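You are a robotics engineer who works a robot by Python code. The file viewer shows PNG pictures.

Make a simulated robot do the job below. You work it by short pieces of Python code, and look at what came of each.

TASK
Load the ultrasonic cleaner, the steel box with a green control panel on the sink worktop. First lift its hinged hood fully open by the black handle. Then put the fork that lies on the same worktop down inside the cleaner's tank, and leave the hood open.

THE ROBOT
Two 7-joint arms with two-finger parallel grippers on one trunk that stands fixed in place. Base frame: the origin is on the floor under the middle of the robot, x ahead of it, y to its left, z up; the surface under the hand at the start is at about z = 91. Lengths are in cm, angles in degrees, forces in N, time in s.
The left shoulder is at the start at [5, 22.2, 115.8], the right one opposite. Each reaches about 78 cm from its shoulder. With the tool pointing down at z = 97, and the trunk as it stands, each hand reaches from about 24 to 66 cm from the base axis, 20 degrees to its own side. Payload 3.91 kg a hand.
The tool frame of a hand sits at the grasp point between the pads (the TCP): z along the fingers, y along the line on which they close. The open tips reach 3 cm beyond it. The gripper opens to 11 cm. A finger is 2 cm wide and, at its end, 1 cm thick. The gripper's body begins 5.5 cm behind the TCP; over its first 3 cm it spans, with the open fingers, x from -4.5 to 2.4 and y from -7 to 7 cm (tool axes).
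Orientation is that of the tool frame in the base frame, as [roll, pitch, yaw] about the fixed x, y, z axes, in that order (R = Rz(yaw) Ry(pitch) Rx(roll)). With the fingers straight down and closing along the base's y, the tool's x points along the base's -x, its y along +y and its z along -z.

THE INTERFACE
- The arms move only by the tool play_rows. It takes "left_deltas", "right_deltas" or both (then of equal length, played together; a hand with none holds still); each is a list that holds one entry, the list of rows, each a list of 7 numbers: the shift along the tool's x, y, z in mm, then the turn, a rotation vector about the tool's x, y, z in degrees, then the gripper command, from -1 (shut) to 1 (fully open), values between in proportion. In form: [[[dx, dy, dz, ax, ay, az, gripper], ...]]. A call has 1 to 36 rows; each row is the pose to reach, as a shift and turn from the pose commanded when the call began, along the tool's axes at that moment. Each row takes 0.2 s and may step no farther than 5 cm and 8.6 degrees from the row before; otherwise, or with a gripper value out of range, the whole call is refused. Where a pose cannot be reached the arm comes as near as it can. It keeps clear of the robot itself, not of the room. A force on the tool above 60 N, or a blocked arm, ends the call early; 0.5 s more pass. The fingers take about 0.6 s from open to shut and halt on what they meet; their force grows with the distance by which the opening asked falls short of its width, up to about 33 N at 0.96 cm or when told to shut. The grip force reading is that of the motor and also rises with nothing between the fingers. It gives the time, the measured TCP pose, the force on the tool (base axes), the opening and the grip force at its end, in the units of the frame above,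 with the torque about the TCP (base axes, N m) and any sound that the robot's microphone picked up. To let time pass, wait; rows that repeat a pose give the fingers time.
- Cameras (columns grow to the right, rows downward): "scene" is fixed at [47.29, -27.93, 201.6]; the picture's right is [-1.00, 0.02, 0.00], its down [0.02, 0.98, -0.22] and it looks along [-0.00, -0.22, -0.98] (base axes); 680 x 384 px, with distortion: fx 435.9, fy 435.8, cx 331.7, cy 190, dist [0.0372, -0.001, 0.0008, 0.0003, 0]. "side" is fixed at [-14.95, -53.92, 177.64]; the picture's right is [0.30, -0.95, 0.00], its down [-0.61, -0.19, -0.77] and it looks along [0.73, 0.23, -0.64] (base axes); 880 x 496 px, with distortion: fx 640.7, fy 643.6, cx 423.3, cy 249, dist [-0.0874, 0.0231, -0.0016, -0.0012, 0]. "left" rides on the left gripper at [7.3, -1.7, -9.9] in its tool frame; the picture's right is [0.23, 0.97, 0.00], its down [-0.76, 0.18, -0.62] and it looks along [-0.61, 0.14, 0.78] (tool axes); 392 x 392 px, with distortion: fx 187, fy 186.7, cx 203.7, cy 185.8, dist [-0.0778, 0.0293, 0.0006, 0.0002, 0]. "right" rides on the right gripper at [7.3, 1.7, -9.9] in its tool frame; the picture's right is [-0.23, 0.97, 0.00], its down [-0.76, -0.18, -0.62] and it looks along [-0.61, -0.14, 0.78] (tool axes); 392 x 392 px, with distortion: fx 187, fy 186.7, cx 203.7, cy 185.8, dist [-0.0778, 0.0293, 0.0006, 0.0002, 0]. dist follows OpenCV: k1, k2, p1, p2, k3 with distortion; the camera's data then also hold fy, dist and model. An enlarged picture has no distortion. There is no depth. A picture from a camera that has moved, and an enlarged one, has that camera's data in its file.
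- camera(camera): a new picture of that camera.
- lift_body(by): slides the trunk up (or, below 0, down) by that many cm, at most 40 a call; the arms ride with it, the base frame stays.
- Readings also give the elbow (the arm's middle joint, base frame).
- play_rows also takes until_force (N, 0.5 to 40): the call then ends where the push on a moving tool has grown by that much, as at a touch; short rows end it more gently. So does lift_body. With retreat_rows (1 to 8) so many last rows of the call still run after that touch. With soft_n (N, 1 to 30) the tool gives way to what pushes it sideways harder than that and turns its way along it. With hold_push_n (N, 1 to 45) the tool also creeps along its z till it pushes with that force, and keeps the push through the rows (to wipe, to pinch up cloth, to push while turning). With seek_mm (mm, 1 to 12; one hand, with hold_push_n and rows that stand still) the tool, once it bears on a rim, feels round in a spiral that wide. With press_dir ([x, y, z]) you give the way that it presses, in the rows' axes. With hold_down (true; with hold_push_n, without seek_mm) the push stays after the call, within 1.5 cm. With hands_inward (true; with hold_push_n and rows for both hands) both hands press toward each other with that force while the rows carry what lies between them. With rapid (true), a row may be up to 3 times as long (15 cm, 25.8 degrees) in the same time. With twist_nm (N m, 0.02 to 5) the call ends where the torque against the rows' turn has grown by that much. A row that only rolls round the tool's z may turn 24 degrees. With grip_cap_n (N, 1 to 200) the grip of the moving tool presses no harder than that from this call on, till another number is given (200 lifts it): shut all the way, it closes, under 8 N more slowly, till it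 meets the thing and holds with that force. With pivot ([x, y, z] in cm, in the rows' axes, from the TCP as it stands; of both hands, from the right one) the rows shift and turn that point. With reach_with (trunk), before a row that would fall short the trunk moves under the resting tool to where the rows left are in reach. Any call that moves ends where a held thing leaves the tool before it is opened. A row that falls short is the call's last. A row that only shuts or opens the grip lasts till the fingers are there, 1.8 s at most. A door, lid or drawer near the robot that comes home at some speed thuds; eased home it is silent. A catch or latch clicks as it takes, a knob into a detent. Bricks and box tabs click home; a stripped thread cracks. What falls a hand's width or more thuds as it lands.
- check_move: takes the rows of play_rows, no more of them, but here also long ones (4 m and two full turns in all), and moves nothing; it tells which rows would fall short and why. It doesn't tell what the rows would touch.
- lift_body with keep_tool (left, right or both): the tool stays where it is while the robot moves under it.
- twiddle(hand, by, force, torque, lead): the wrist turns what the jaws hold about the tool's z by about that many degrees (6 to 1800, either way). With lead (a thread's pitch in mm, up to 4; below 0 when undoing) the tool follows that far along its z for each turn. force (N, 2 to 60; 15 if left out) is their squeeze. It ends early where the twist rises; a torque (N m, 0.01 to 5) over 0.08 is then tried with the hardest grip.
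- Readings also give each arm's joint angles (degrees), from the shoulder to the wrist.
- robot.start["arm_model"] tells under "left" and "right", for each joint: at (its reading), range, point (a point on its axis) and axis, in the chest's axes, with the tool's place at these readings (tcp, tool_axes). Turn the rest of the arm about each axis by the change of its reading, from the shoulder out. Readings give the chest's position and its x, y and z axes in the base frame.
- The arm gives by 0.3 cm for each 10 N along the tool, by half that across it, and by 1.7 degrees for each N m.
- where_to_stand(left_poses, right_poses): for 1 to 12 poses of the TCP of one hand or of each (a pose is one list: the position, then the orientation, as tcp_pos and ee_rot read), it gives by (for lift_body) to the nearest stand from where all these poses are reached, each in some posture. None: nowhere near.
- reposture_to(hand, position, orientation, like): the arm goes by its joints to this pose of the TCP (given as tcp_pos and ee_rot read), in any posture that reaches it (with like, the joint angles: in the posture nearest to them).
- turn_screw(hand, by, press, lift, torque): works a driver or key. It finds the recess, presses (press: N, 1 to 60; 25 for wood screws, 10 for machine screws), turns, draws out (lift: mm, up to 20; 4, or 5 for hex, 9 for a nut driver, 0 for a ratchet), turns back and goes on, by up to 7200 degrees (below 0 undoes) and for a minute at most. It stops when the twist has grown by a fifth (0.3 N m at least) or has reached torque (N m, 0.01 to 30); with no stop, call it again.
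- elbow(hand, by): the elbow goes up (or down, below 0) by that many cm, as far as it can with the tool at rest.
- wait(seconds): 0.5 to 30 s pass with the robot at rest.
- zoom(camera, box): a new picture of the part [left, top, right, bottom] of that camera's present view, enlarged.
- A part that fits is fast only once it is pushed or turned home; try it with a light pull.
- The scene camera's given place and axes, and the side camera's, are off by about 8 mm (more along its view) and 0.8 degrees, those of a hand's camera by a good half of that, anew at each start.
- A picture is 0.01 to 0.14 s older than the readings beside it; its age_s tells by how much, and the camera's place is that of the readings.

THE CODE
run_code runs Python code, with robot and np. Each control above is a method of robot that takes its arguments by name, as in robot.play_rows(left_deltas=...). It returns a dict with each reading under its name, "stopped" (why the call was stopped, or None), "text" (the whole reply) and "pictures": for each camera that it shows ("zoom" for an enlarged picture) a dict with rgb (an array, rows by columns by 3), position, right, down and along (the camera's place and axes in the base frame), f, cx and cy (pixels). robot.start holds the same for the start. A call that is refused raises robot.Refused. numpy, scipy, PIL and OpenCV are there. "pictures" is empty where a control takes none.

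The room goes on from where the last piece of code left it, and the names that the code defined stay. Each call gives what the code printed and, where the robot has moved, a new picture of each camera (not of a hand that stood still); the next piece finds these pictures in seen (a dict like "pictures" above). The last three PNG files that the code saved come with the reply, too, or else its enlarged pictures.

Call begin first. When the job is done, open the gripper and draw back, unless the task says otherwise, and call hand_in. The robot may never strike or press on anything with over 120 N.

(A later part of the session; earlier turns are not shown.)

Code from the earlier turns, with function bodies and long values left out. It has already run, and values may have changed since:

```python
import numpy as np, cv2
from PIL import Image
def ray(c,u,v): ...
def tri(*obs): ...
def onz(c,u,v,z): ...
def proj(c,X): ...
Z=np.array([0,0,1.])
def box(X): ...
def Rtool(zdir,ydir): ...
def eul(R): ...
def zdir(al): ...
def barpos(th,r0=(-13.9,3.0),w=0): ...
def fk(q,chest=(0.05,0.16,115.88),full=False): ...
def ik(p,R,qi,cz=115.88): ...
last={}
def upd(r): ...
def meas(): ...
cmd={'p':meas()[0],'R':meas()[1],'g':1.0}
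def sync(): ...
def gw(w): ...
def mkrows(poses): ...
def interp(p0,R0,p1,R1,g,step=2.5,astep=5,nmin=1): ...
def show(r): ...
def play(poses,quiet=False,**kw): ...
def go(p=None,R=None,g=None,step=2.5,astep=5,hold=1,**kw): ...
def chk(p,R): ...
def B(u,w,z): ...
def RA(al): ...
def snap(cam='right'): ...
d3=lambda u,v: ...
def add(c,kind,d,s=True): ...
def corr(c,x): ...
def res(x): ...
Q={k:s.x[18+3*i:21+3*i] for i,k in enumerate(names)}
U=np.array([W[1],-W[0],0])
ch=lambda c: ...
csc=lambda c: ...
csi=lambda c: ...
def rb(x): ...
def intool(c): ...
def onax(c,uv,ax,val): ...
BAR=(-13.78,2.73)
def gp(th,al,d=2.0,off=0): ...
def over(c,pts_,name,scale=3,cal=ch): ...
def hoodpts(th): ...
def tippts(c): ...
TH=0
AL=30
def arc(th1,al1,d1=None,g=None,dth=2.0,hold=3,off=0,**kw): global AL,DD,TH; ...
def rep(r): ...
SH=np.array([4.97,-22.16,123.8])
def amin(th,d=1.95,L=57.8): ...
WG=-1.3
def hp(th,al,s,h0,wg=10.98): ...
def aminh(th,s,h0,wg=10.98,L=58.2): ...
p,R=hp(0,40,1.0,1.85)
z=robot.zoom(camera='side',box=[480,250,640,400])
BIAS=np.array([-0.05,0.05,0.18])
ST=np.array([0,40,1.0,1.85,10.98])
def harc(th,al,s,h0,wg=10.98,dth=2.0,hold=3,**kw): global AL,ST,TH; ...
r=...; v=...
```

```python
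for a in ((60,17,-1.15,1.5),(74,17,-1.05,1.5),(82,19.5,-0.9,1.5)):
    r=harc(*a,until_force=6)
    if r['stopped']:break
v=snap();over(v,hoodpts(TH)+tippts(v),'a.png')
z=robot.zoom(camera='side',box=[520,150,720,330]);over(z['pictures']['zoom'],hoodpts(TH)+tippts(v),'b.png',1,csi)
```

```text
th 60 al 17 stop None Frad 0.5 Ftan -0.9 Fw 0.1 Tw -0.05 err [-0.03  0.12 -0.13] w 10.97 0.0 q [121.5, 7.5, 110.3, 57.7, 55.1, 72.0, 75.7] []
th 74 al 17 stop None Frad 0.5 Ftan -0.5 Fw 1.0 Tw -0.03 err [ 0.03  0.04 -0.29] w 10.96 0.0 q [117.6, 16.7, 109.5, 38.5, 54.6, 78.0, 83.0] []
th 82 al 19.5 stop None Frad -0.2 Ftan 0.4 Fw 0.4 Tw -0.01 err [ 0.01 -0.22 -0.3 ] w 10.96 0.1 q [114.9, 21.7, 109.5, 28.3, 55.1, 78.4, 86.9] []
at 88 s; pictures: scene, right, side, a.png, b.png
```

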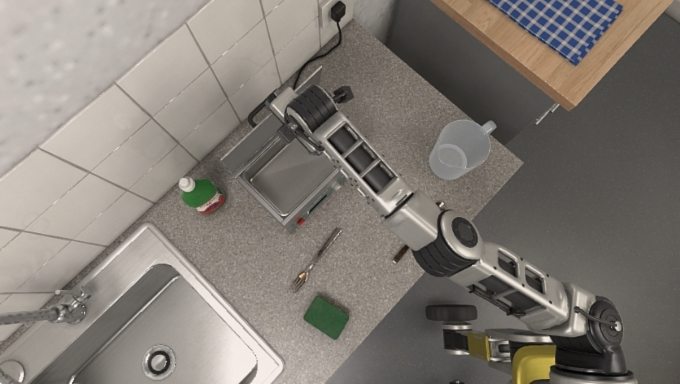

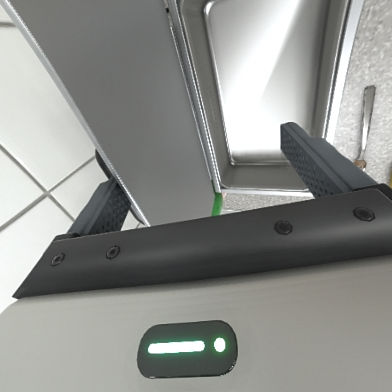

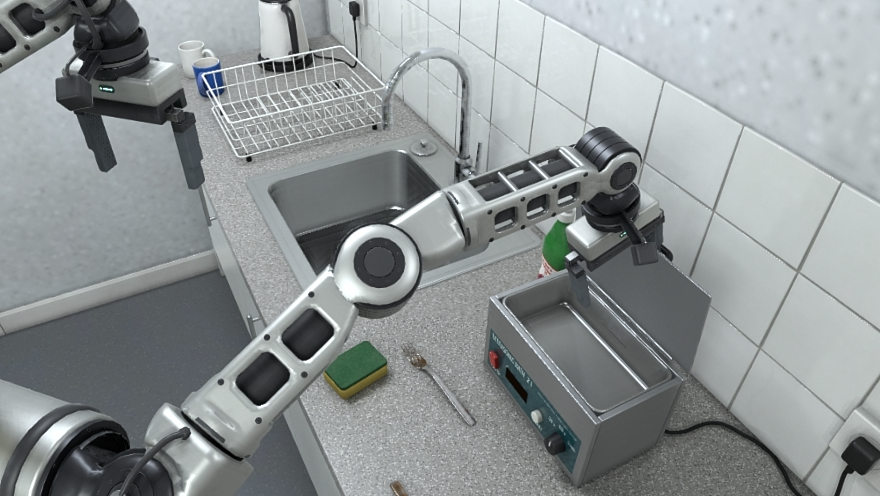

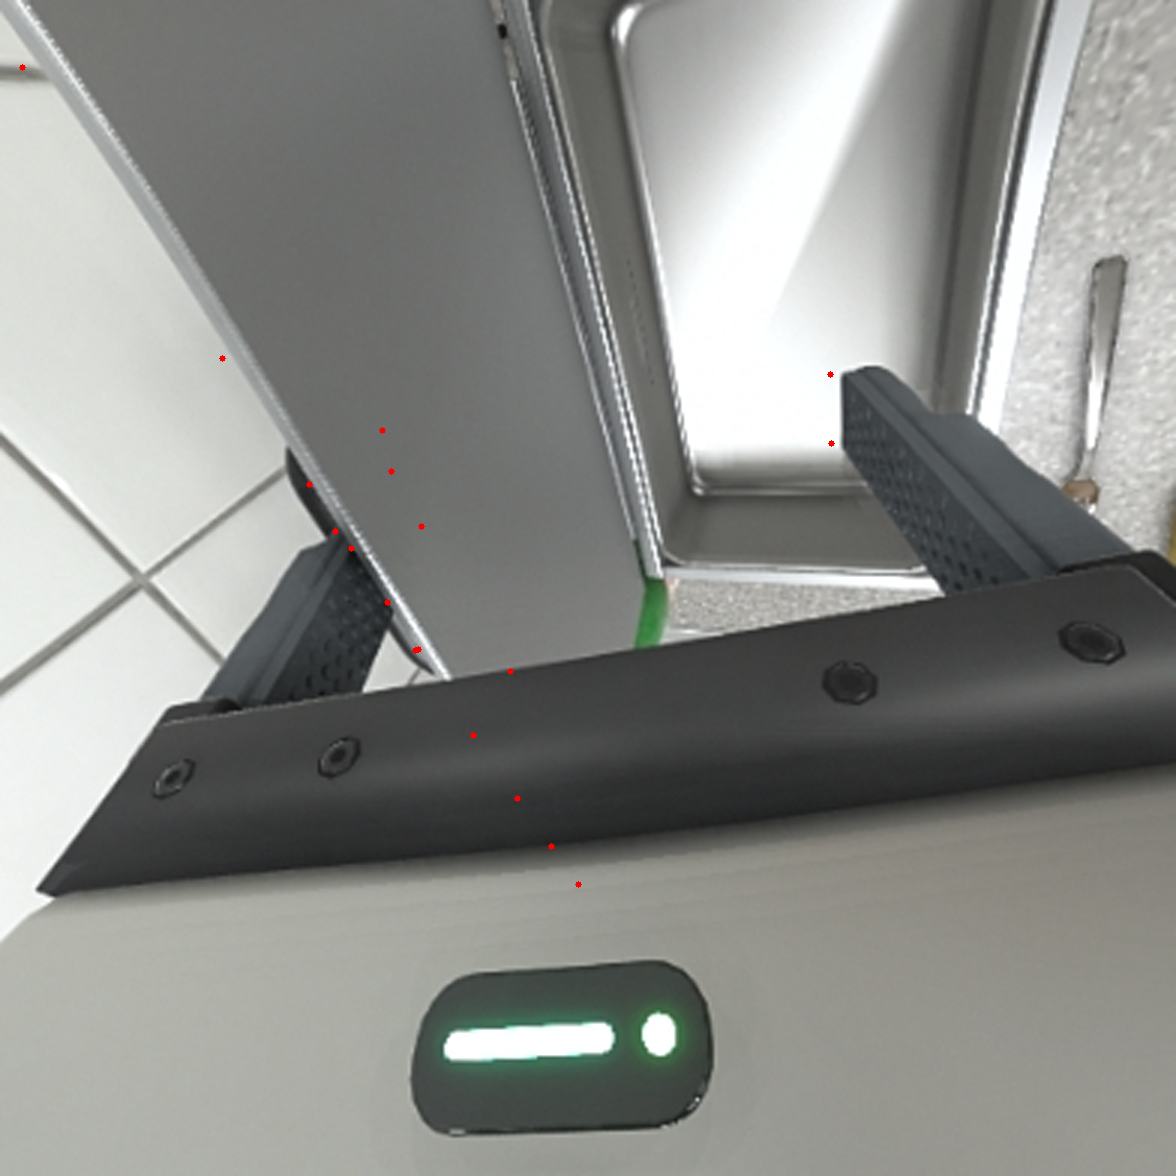

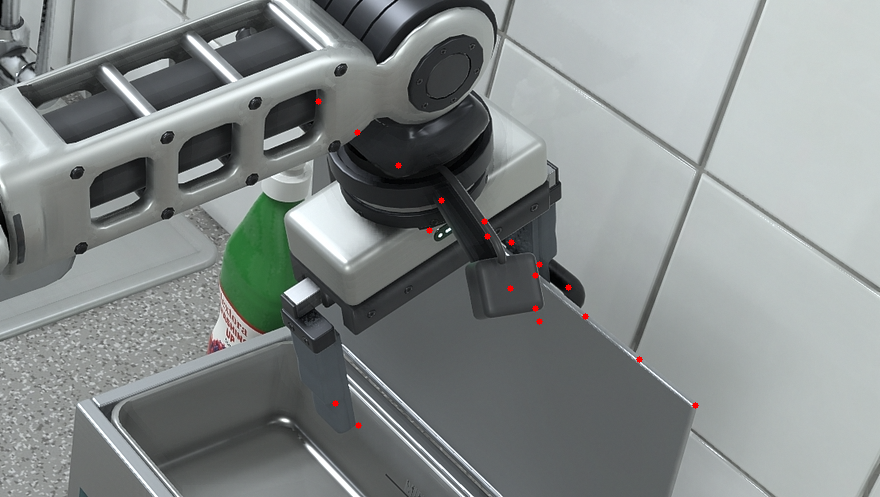

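```python
def sidecheck(name='b.png'):
    z=robot.zoom(camera='side',box=[600,220,800,400]);c=z['pictures']['zoom'];im=np.ascontiguousarray(c['rgb']).copy();cc=csi(c)
    for t in range(75,131,5):
        u,v=proj(cc,barpos(t,(-16.4,-0.1),-13.35)).round().astype(int);cv2.circle(im,(int(u),int(v)),2,(255,0,0),-1);cv2.putText(im,str(t),(int(u)-5,int(v)-8),0,0.35,(200,0,0))
    Image.fromarray(im).save(name)
for a in ((87,22,-0.6,1.5),(90,24.3,-0.1,1.35),(93,26.8,0.35,0.95)):
    r=harc(*a,dth=1,until_force=4)
    if r['stopped']:break
v=snap();over(v,hoodpts(TH)+tippts(v),'a.png');sidecheck()
```

```text
th 87 al 22 stop None Frad 0.1 Ftan 0.5 Fw -0.4 Tw 0.06 err [ 0.08 -0.03 -0.21] w 10.97 0.0 q [113.6, 23.1, 109.4, 25.5, 55.7, 76.3, 88.0] []
t: 91.1
left_tcp_pos: [33.6, -6.42, 140.9]
left_ee_rot: [179.9, -0.1, 180.0]
left_ft_force: [0.0, -0.4, -1.2]
left_ft_torque: [-0.01, -0.01, 0.01]
left_grip_width: 11.01
left_grip_force: 0.0
left_joint angles: [140.0, -6.0, -86.6, 52.8, -45.6, 115.3, -109.1]
left_elbow: [24.08, 17.25, 146.49]
right_tcp_pos: [55.18, -60.58, 121.37]
right_ee_rot: [-157.3, 0.2, -135.4]
right_ft_force: [-0.5, 0.0, -1.9]
right_ft_torque: [0.1, 0.09, 0.02]
right_grip_width: 10.96
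right_grip_force: 0.0
right_joint angles: [113.9, 22.5, 109.4, 27.0, 56.1, 74.7, 87.3]
right_elbow: [29.87, -35.28, 134.04]
right joints allow a turn about the tool's z of: [80.0, -260.0]
trunk travel left (down, up): [-48.0, 0.3]
chest position: [-0.01, -0.06, 123.85]
chest axes: [[1.0, 0.0, -0.0001], [0.0, 1.0, 0.0001], [0.0001, -0.0001, 1.0]]
stopped in row 3 (right hand): the force on the tool changed by as much as was asked; the commanded pose now lies on the row's line, as far along as the tool got
th 90 al 24.3 stop stopped in row 3 (right hand): the force on the tool changed by as much as was asked; the commanded pose now lies on the row's line, as far along as the tool got Frad -1.5 Ftan 0.1 Fw -0.5 Tw 0.11 err [0. 0. 0.] w 10.96 0.0 q [113.9, 22.5, 109.4, 27.0, 56.1, 74.7, 87.3] []
at 91 s; pictures: scene, right, side, a.png, b.png
```

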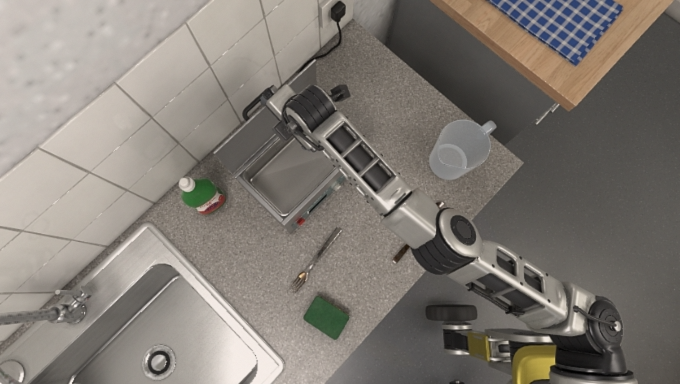

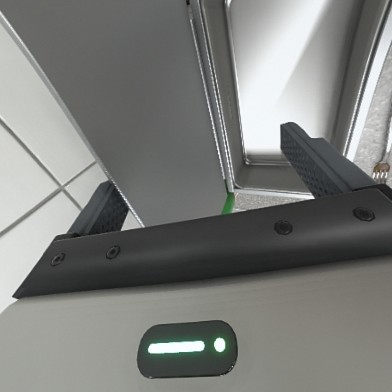

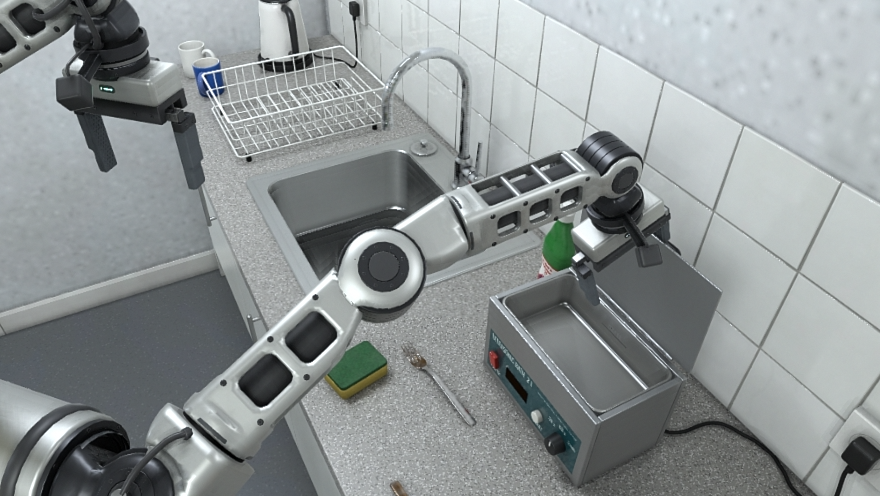

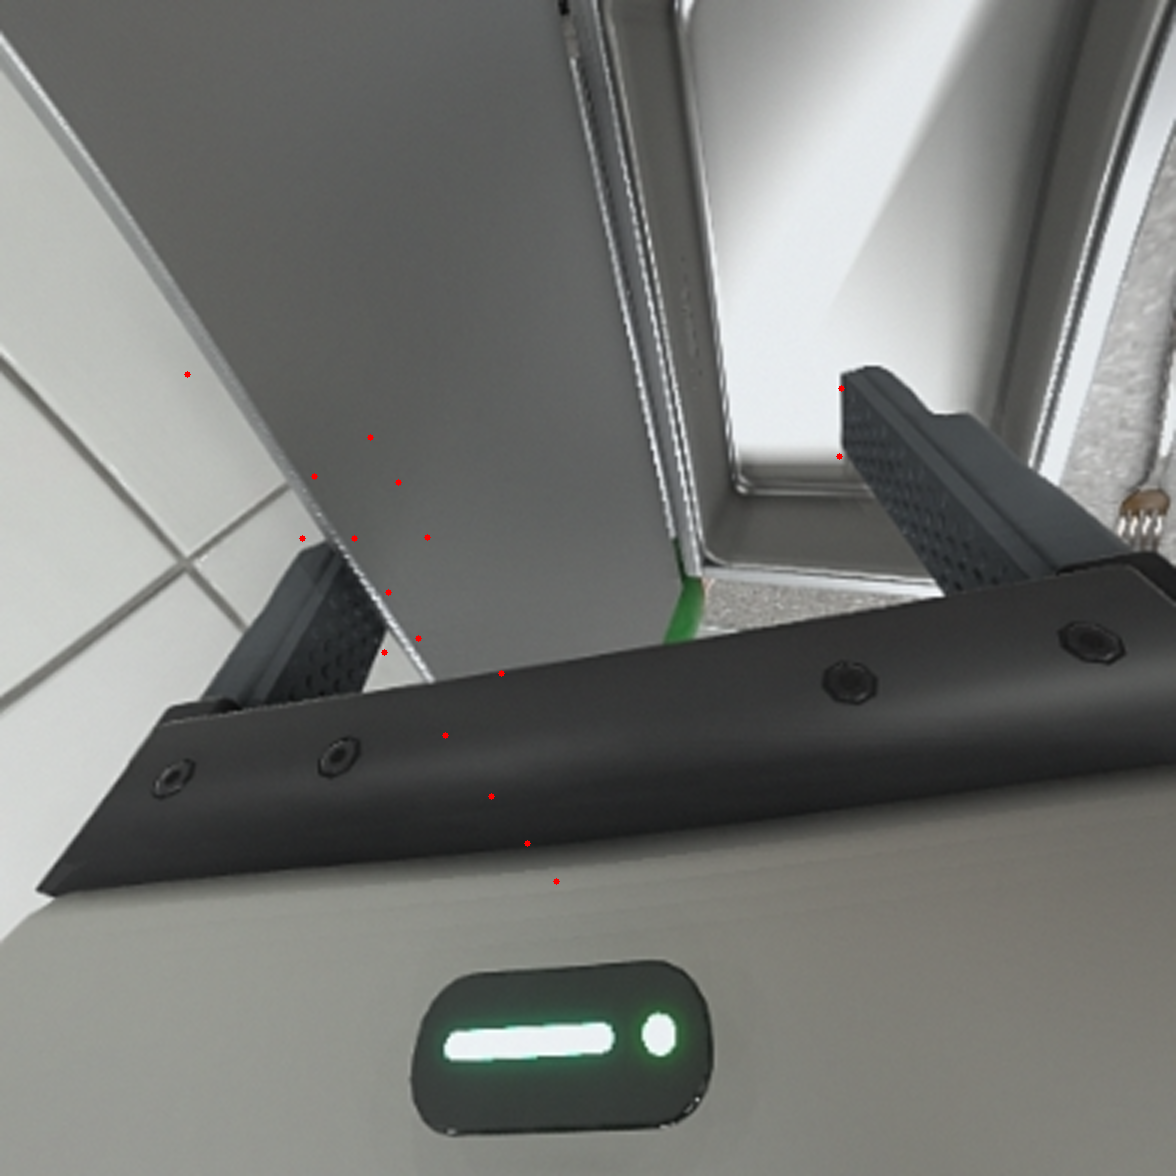

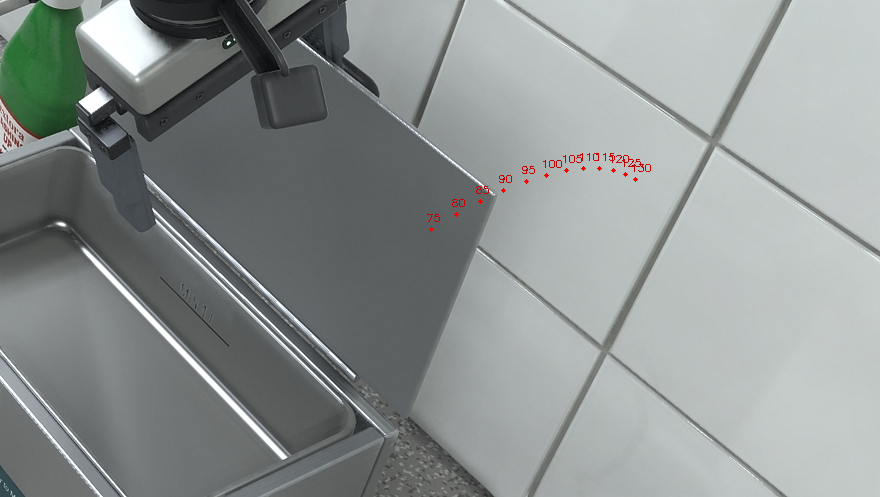

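```python
def state(th):
    p,R=meas();al=np.degrees(np.arctan2(R[:,2]@U,-R[2,2]));q=R.T@(barpos(th,BAR,WG)-p);wg=last['right_grip_width']
    return np.array([th,al,q[2]-3,-q[1]-wg/2,10.98])
print(state(88.3))
ST=state(88.3);cmd['p']=cmd['p']+BIAS
for a in ((88.3,23,0.25,1.35),(89.5,24.3,0.5,1.0),(93,27,0.5,0.75)):
    r=harc(*a,dth=0.7,until_force=6)
    if r['stopped']:break
r=upd(robot.wait(seconds=1.5));rep(r)
v=snap();over(v,hoodpts(TH)+tippts(v),'a.png');sidecheck()
```

```text
[88.3  22.7  -0.5   1.48 10.98]
th 88.3 al 23 stop None Frad 0.1 Ftan 0.1 Fw -0.2 Tw -0.06 err [-0.   -0.04 -0.17] w 10.97 0.1 q [115.2, 20.6, 108.8, 30.3, 55.9, 73.5, 86.0] []
th 89.5 al 24.3 stop None Frad -0.4 Ftan 0.1 Fw -0.6 Tw -0.02 err [ 0.1   0.08 -0.15] w 10.97 0.0 q [114.9, 21.0, 108.7, 29.6, 56.2, 72.4, 86.2] []
th 93 al 27 stop None Frad 2.3 Ftan -0.7 Fw -0.2 Tw -0.11 err [-0.03  0.05 -0.18] w 10.96 0.1 q [113.9, 21.2, 108.9, 29.4, 56.9, 69.1, 86.1] []
th 93 al 27 stop None Frad 0.3 Ftan 0.2 Fw -0.4 Tw -0.04 err [-0.02  0.05 -0.17] w 10.95 0.1 q [113.9, 21.4, 108.8, 29.0, 56.9, 69.4, 86.3] []
at 97 s; pictures: scene, right, side, a.png, b.png
```

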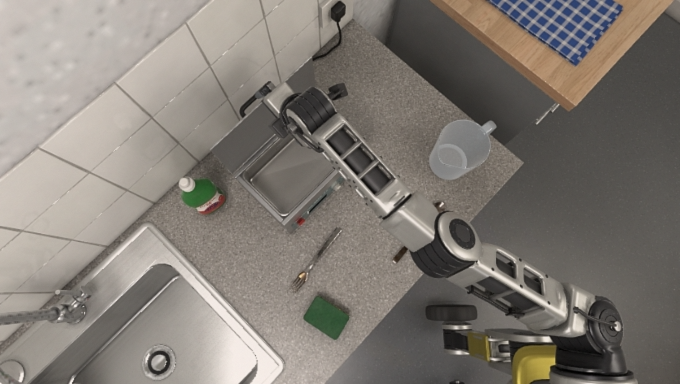

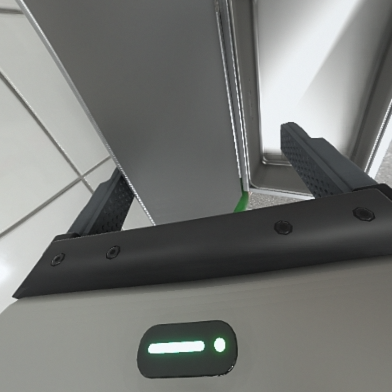

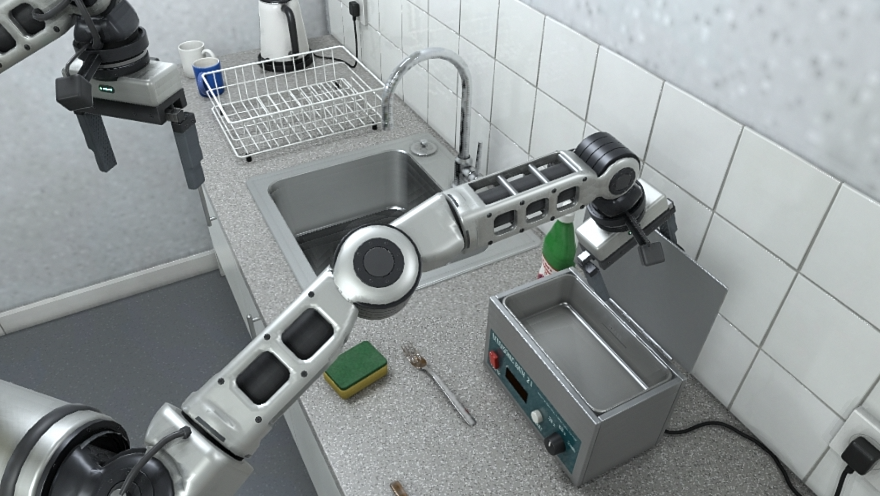

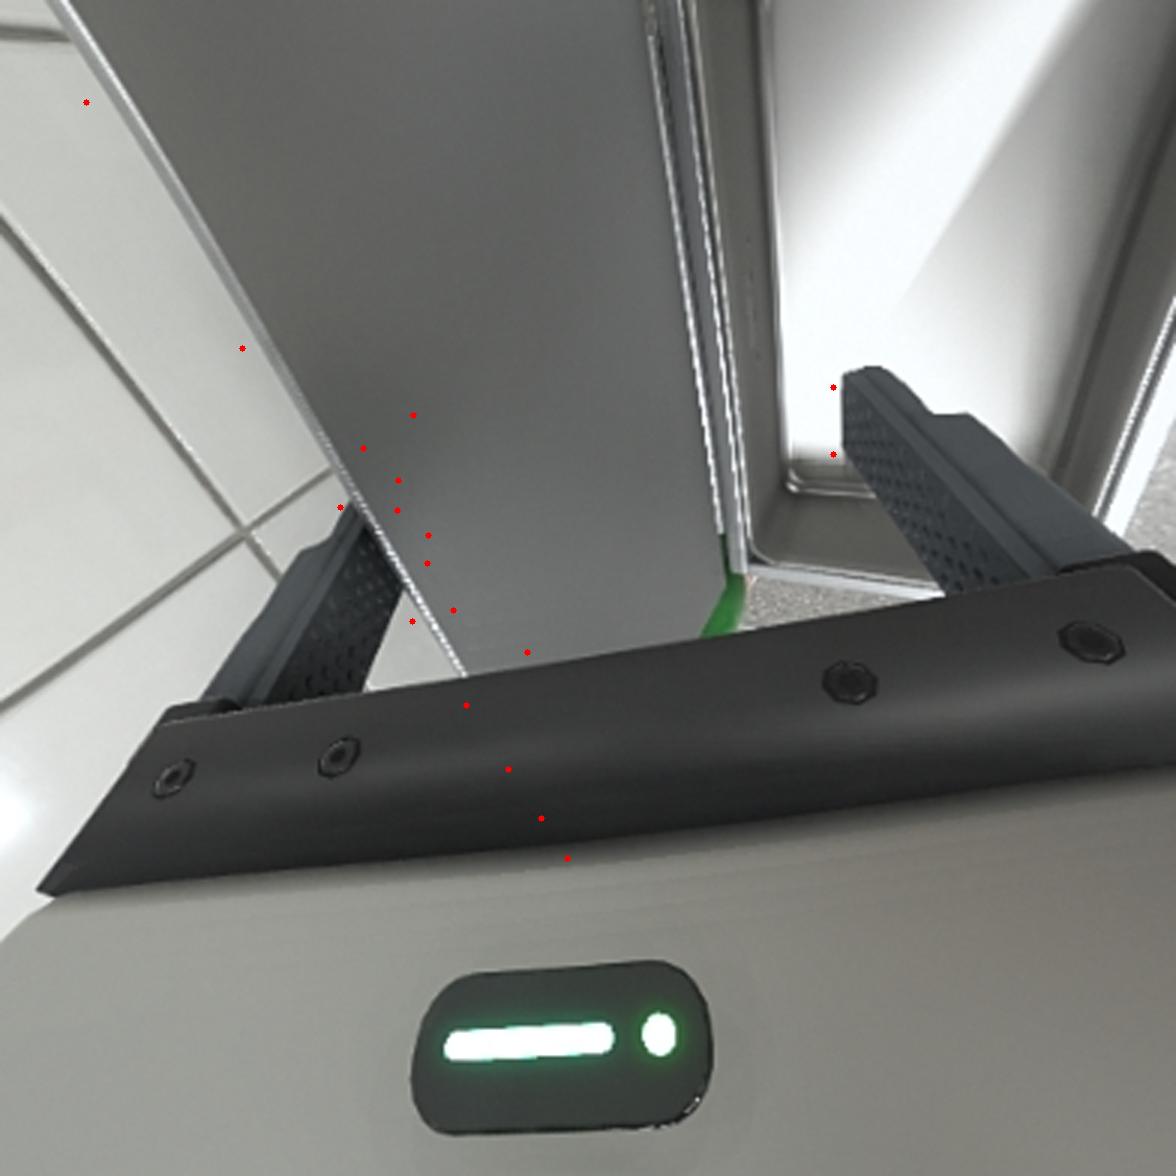

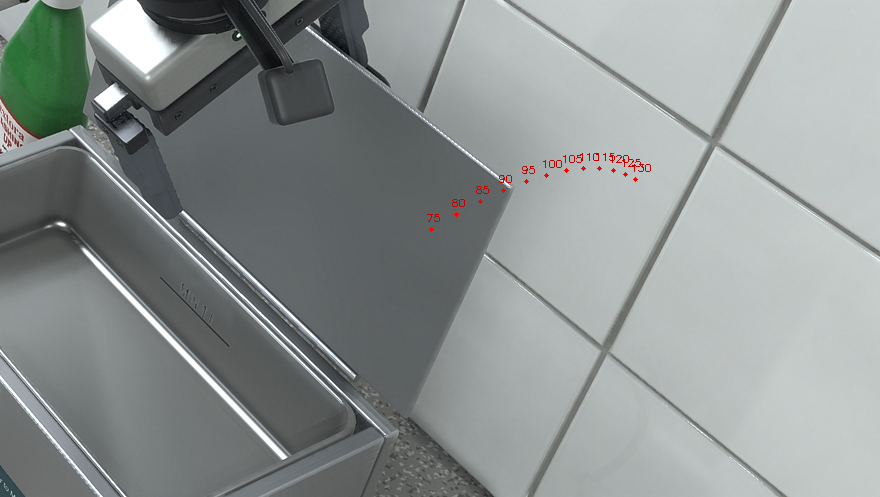

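```python
for a in ((96,29.2,0.5,0.35),(99,31.2,0.5,0.05)):
    r=harc(*a,dth=0.7,until_force=5)
    if r['stopped']:break
    sidecheck('b%d.png'%a[0])
r=upd(robot.wait(seconds=1.5));rep(r)
v=snap();over(v,hoodpts(TH)+tippts(v),'a.png')
```

```text
th 96 al 29.2 stop None Frad 0.6 Ftan -0.5 Fw 0.2 Tw -0.07 err [-0.07 -0.02 -0.06] w 10.95 0.1 q [112.4, 23.4, 108.7, 25.2, 57.3, 67.6, 87.7] []
th 99 al 31.2 stop None Frad 0.5 Ftan 0.1 Fw -0.3 Tw 0.00 err [ 0.09  0.06 -0.05] w 10.97 0.1 q [111.2, 24.0, 108.7, 23.9, 57.8, 65.3, 88.3] []
th 99 al 31.2 stop None Frad -0.0 Ftan 0.2 Fw -0.8 Tw -0.01 err [ 0.09  0.06 -0.03] w 10.97 0.0 q [111.2, 24.0, 108.7, 23.9, 57.8, 65.3, 88.3] []
at 102 s; pictures: scene, right, side, b96.png, b99.png, a.png
```

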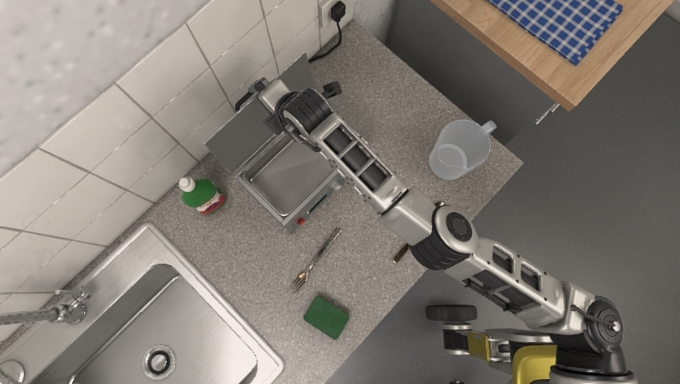

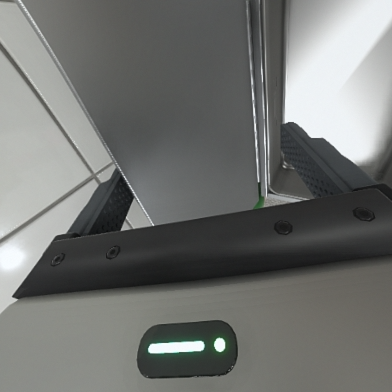

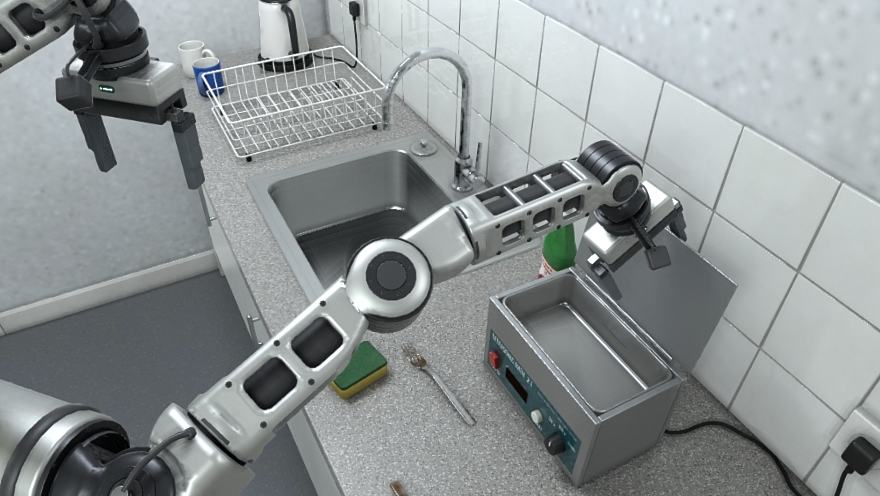

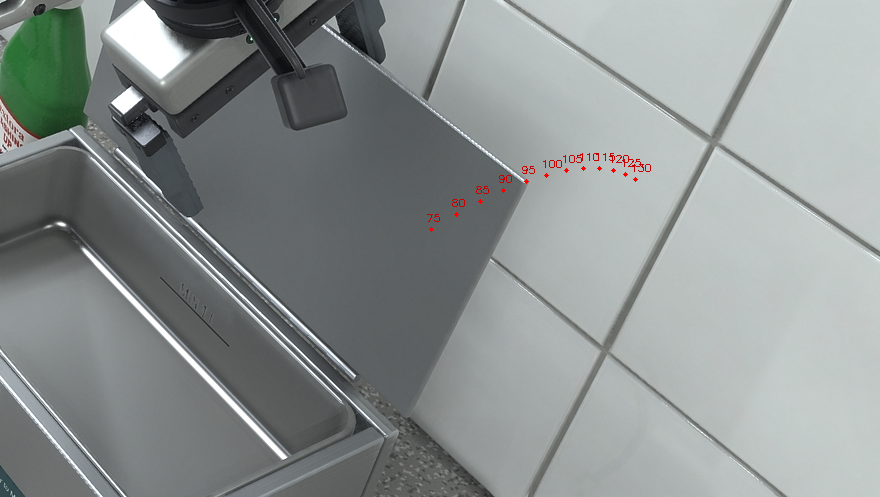

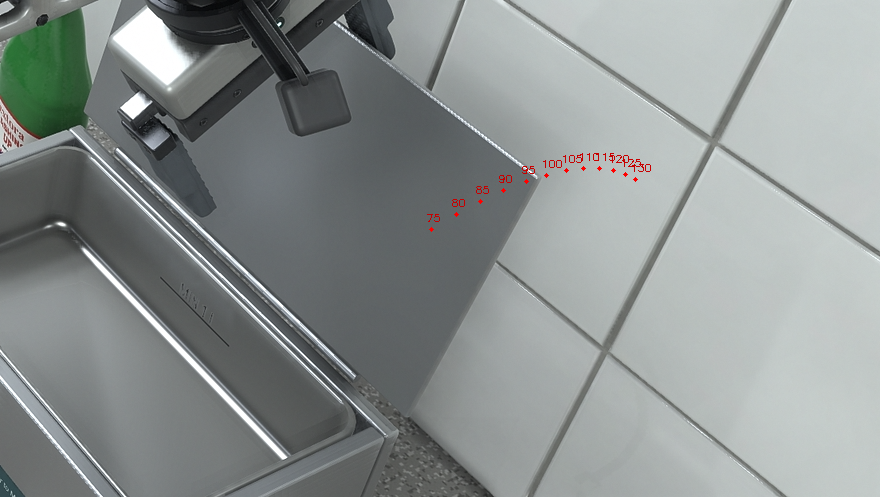

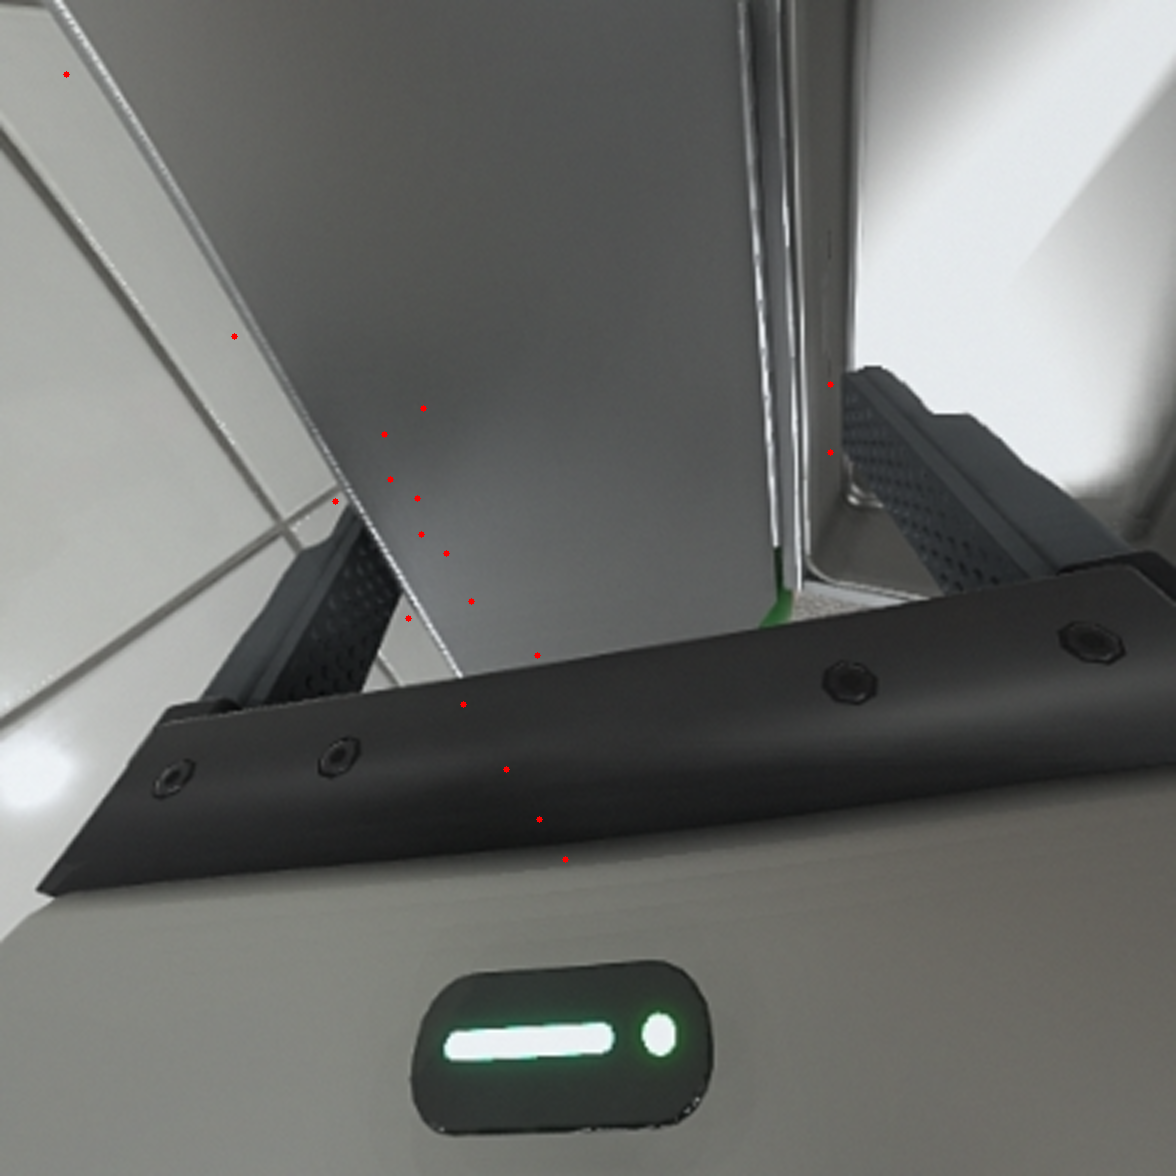

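```python
for a in ((102,33.3,0.4,-0.25),(106,36,0.3,-0.65)):
    r=harc(*a,dth=0.7,until_force=5)
    if r['stopped']:break
    r=upd(robot.wait(seconds=1.5));rep(r)
    sidecheck('b%d.png'%a[0])
v=snap();over(v,hoodpts(TH)+tippts(v),'a.png')
```

```text
th 102 al 33.3 stop None Frad 0.6 Ftan 0.2 Fw 0.4 Tw -0.04 err [ 0.03  0.02 -0.21] w 10.97 0.0 q [109.4, 26.4, 108.8, 19.5, 58.3, 63.8, 90.0] []
th 102 al 33.3 stop None Frad 0.6 Ftan -0.6 Fw -0.1 Tw -0.02 err [ 0.03  0.03 -0.19] w 10.97 0.0 q [109.4, 26.4, 108.8, 19.5, 58.3, 63.8, 90.0] []
th 106 al 36 stop None Frad 0.6 Ftan 0.5 Fw 0.4 Tw -0.02 err [ 0.02  0.04 -0.07] w 10.97 0.1 q [106.3, 30.7, 108.4, 10.9, 58.4, 62.3, 94.1] []
th 106 al 36 stop None Frad 0.8 Ftan -0.0 Fw 0.5 Tw -0.02 err [ 0.03  0.05 -0.08] w 10.97 0.0 q [106.3, 30.6, 108.5, 11.0, 58.5, 62.3, 94.0] []
at 109 s; pictures: scene, right, side, b102.png, b106.png, a.png
```

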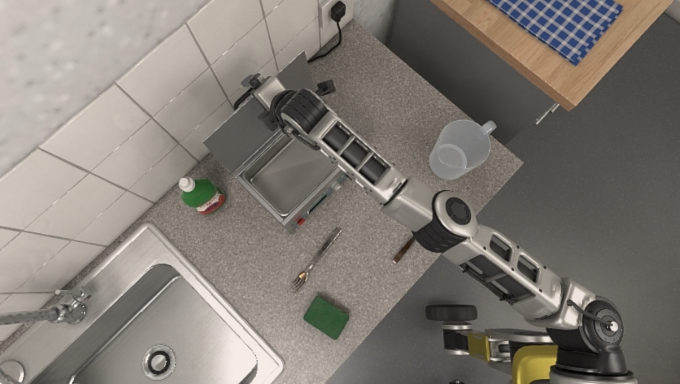

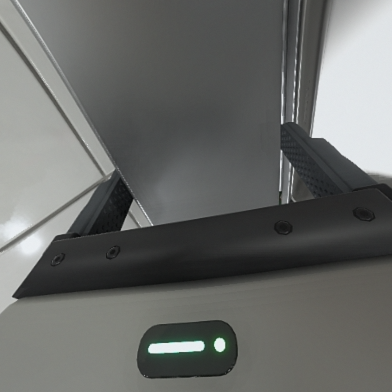

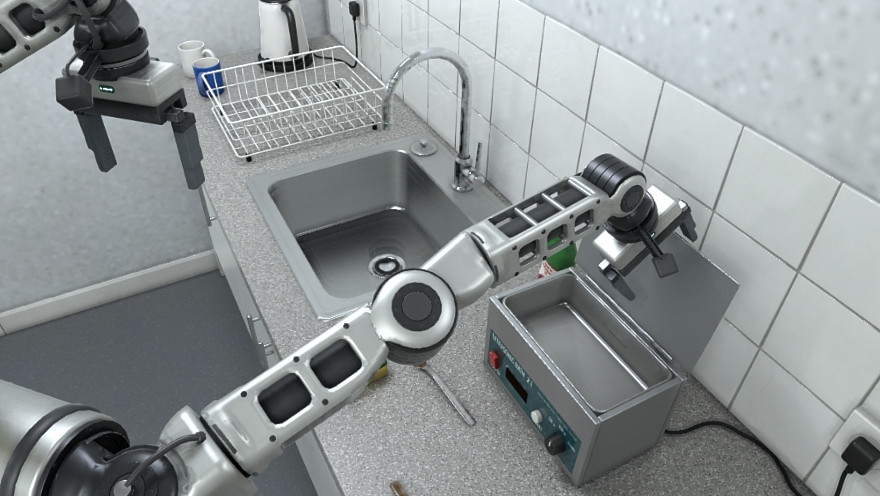

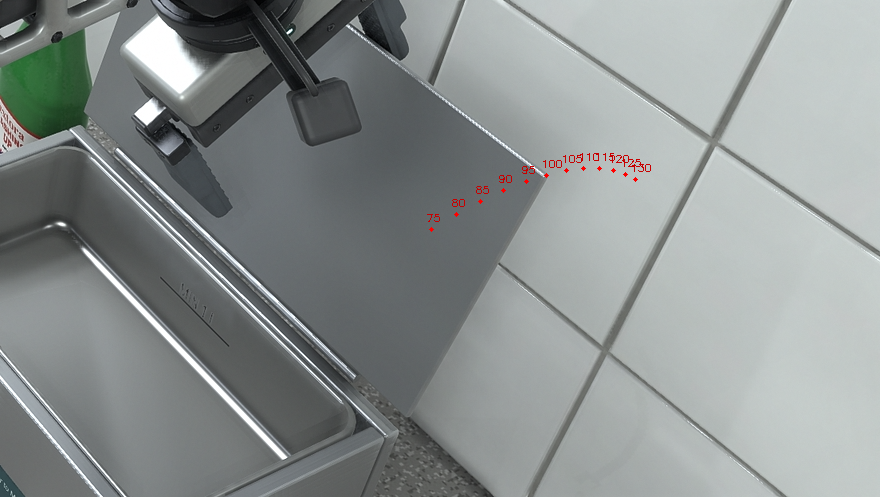

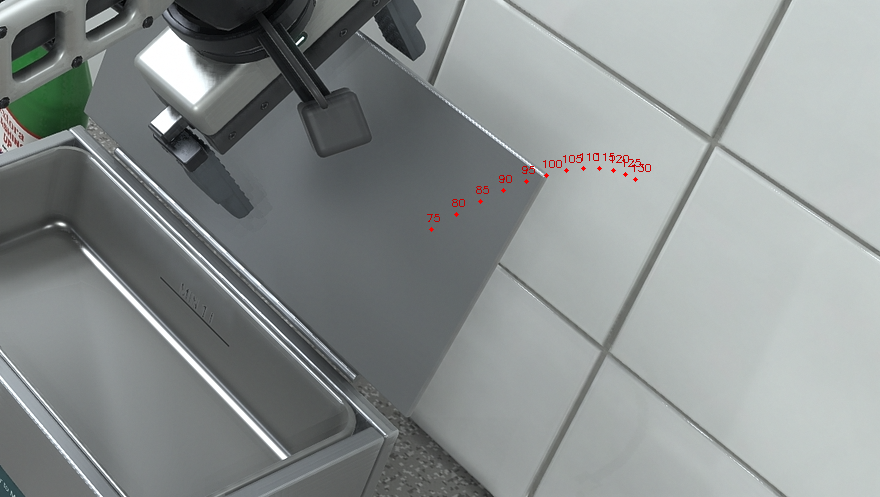

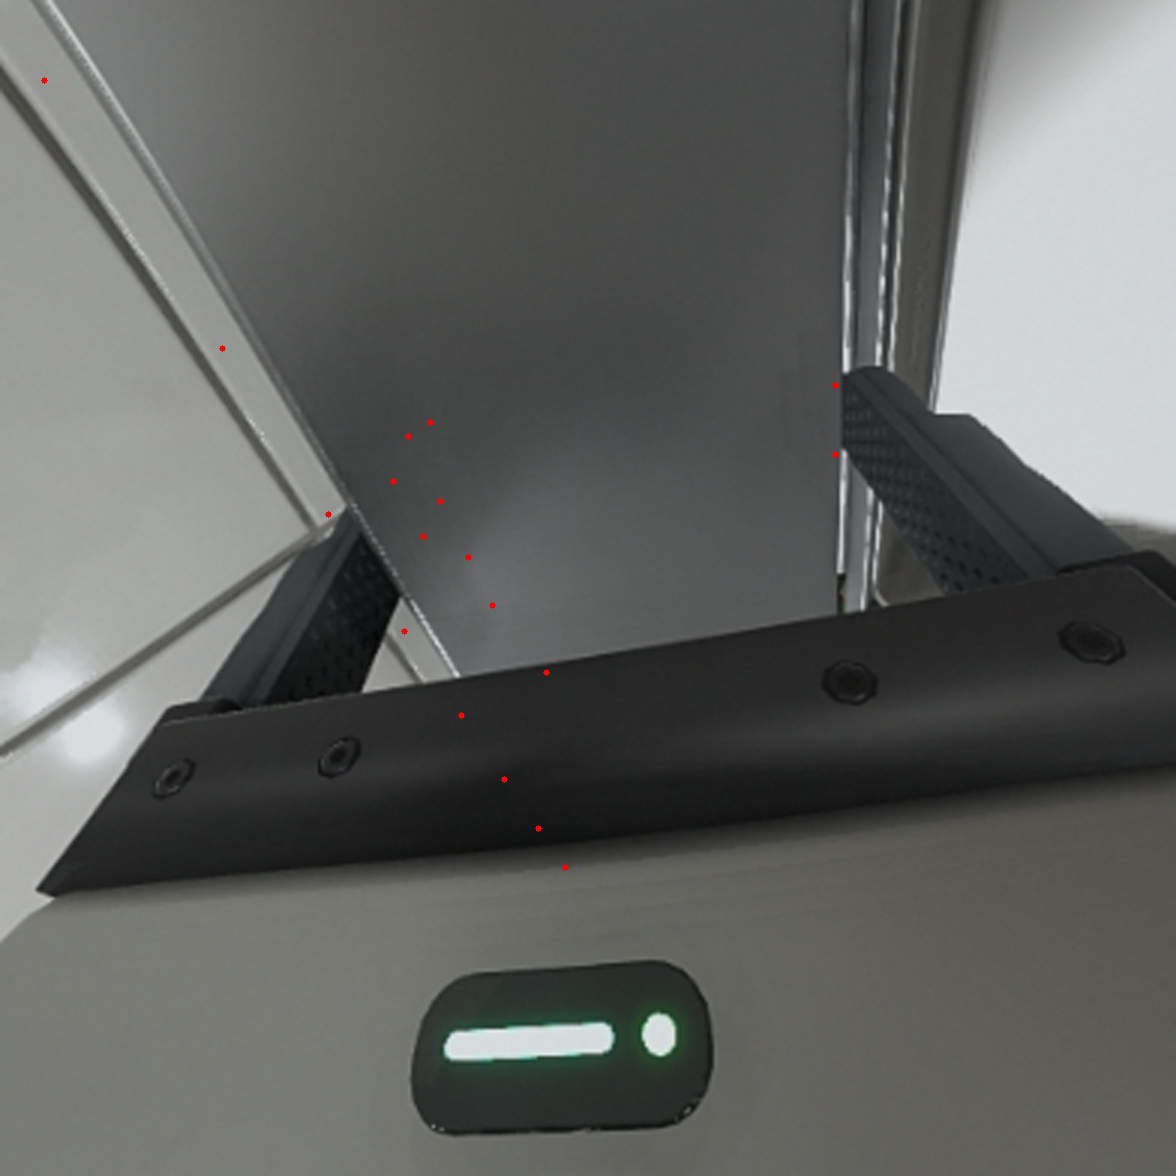

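```python
R=cmd['R'];go(cmd['p']-6.5*R[:,2]-0.3*R[:,1],step=1,until_force=5)
go(cmd['p']-4*U,step=1.5)
R=RA(42);tipo=np.array([0,-6.5,3.0])
go(B(-0.5,WG,14.2)-R@tipo,R,step=1.5,hold=3)
r=upd(robot.wait(seconds=1));print(r['right_ft_force'])
r=go(B(3.2,WG,13.9)-R@tipo,R,step=0.15,hold=2,until_force=3)
r=upd(robot.wait(seconds=1));print(r['right_ft_force'],r['right_ft_torque'])
p,R=meas();print('tip',box(p+R@tipo))
sidecheck()
```

```text
t 111.9 stop None tcp [ 56.53 -61.88 125.78] box [-3.19 -1.26 17.88] rot [-143.5, -0.2, -135.2] err [-0.04  0.11 -0.05] 0.55 F [0.2, 0.0, 0.3] T [0.02, -0.01, 0.01] w 10.97 0.0 q [118.2, 16.0, 107.2, 38.7, 58.8, 60.3, 81.5] elbow [29.99, -32.28, 136.51] chest [-0.03, -0.04, 123.85]
t 113.1 stop None tcp [ 53.86 -59.08 125.82] box [-7.06 -1.19 17.92] rot [-143.4, -0.1, -135.2] err [ 0.1   0.06 -0.01] 0.62 F [0.0, -0.4, -0.5] T [-0.01, -0.03, 0.0] w 10.97 0.1 q [123.5, 5.4, 108.6, 59.7, 60.9, 55.0, 72.3] elbow [29.98, -26.72, 139.96] chest [-0.01, -0.07, 123.85]
t 114.6 stop None tcp [ 53.6  -58.85 119.95] box [-7.4  -1.21 12.05] rot [-137.4, -0.5, -135.0] err [ 0.02  0.11 -0.03] 0.85 F [0.2, 0.2, 0.1] T [0.01, -0.02, 0.01] w 10.97 0.1 q [123.2, 2.4, 117.2, 73.7, 68.6, 36.7, 60.6] elbow [30.22, -25.18, 139.34] chest [-0.02, -0.05, 123.85]
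[-0.4, 0.5, -0.1]
t: 120.1
left_tcp_pos: [33.56, -6.41, 141.06]
left_ee_rot: [179.9, 0.0, -179.9]
left_ft_force: [0.4, -0.5, -0.2]
left_ft_torque: [0.0, -0.04, 0.01]
left_grip_width: 11.01
left_grip_force: 0.1
left_joint angles: [139.9, -6.0, -86.5, 52.8, -45.7, 115.3, -109.1]
left_elbow: [24.08, 17.25, 146.49]
right_tcp_pos: [55.45, -60.87, 119.61]
right_ee_rot: [-137.5, -0.3, -135.1]
right_ft_force: [-1.0, 1.0, -1.6]
right_ft_torque: [0.0, 0.01, -0.02]
right_grip_width: 10.96
right_grip_force: 0.1
right_joint angles: [119.1, 6.7, 115.4, 64.4, 67.2, 39.4, 65.4]
right_elbow: [31.1, -27.71, 137.48]
right joints allow a turn about the tool's z of: [110.0, -270.0]
trunk travel left (down, up): [-48.0, 0.2]
chest position: [-0.04, -0.04, 123.85]
chest axes: [[1.0, 0.0, 0.0002], [0.0, 1.0, -0.0001], [-0.0002, 0.0001, 1.0]]
stopped in row 20 (right hand): the force on the tool changed by as much as was asked; the commanded pose now lies on the row's line, as far along as the tool got
t 120.1 stop stopped in row 20 (right hand): the force on the tool changed by as much as was asked; the commanded pose now lies on the row's line, as far along as the tool got tcp [ 55.45 -60.87 119.61] box [-4.67 -1.31 11.71] rot [-137.5, -0.3, -135.1] err [0. 0. 0.] 0.0 F [-1.0, 1.0, -1.6] T [0.0, 0.01, -0.02] w 10.96 0.1 q [119.1, 6.7, 115.4, 64.4, 67.2, 39.4, 65.4] elbow [31.1, -27.71, 137.48] chest [-0.04, -0.04, 123.85]
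[-1.2, 1.1, -1.3] [0.02, 0.03, 0.01]
tip [ 2.15 -1.27 13.9 ]
at 121 s; pictures: scene, right, side, b.png
```

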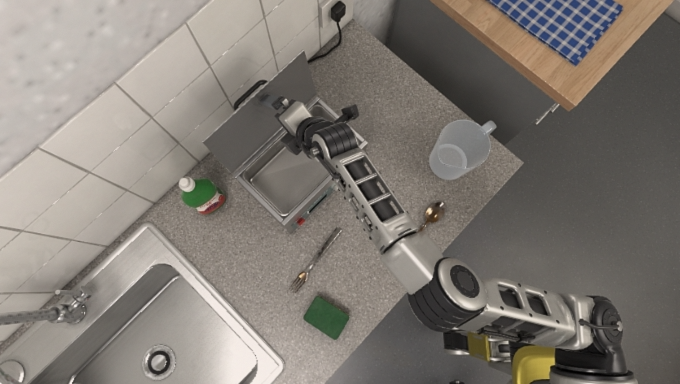

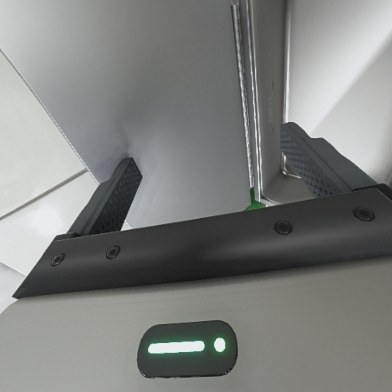

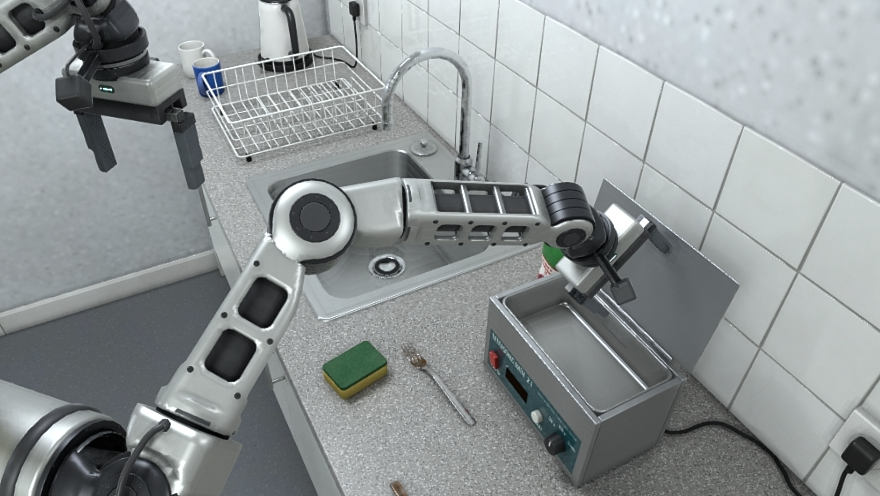

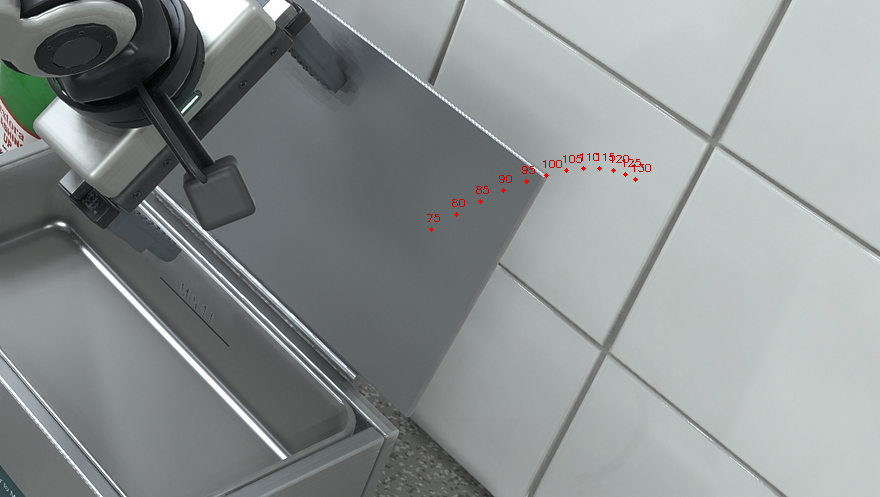

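```python
go(cmd['p']-3*U,step=1)
go(B(-15,-1,12),RA(10),hold=3)
ve=snap()
zs=robot.zoom(camera='side',box=[470,250,710,440])['pictures']['zoom']
Image.fromarray(ve['rgb']).resize((1176,1176),Image.BICUBIC).save('ve.png')
fd=Q['ftip']-Q['fend'];fd[2]=0;fd/=np.linalg.norm(fd);print(fd)
def RF(fd,al=0):
    n=np.array([-fd[1],fd[0],0]);a=np.radians(al)
    return Rtool(-n*np.sin(a)-Z*np.cos(a),n)
go(B(-25,9,8),RF(fd),hold=3)
vf=snap();Image.fromarray(vf['rgb']).resize((1176,1176),Image.BICUBIC).save('vf.png')
zs=robot.zoom(camera='side',box=[470,250,710,440])['pictures']['zoom'];Image.fromarray(zs['rgb']).save('zs.png')
```

```text
t 122.5 stop None tcp [ 53.28 -58.77 119.51] box [-7.69 -1.38 11.61] rot [-137.3, -0.4, -135.1] err [-0.06 -0.03 -0.1 ] 0.22 F [0.8, 0.5, -0.7] T [-0.02, 0.01, 0.0] w 10.93 0.2 q [123.3, 1.9, 117.3, 75.1, 69.6, 36.3, 59.4] elbow [30.13, -25.11, 139.13] chest [-0.01, -0.06, 123.85]
t 124.5 stop None tcp [ 48.27 -53.2  119.97] box [-15.17  -1.03  12.07] rot [-169.5, 0.0, -135.5] err [-0.14  0.1   0.07] 0.53 F [0.4, -0.4, 0.1] T [0.01, 0.01, 0.01] w 10.93 0.0 q [122.9, 4.9, 111.5, 62.7, 52.7, 76.3, 75.3] elbow [30.23, -26.78, 139.25] chest [-0.02, -0.06, 123.85]
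[0.62 0.79 0.  ]
t 126.9 stop None tcp [ 48.69 -39.16 116.03] box [-24.86   9.14   8.13] rot [-179.6, -0.2, -128.5] err [0.2  0.   0.13] 0.58 F [0.7, -0.7, 0.0] T [0.01, 0.01, -0.01] w 10.93 0.1 q [129.1, -8.9, 129.3, 77.9, 43.6, 73.7, 80.4] elbow [28.93, -19.45, 141.61] chest [-0.02, -0.04, 123.84]
at 127 s; pictures: scene, right, side, ve.png, vf.png, zs.png
```

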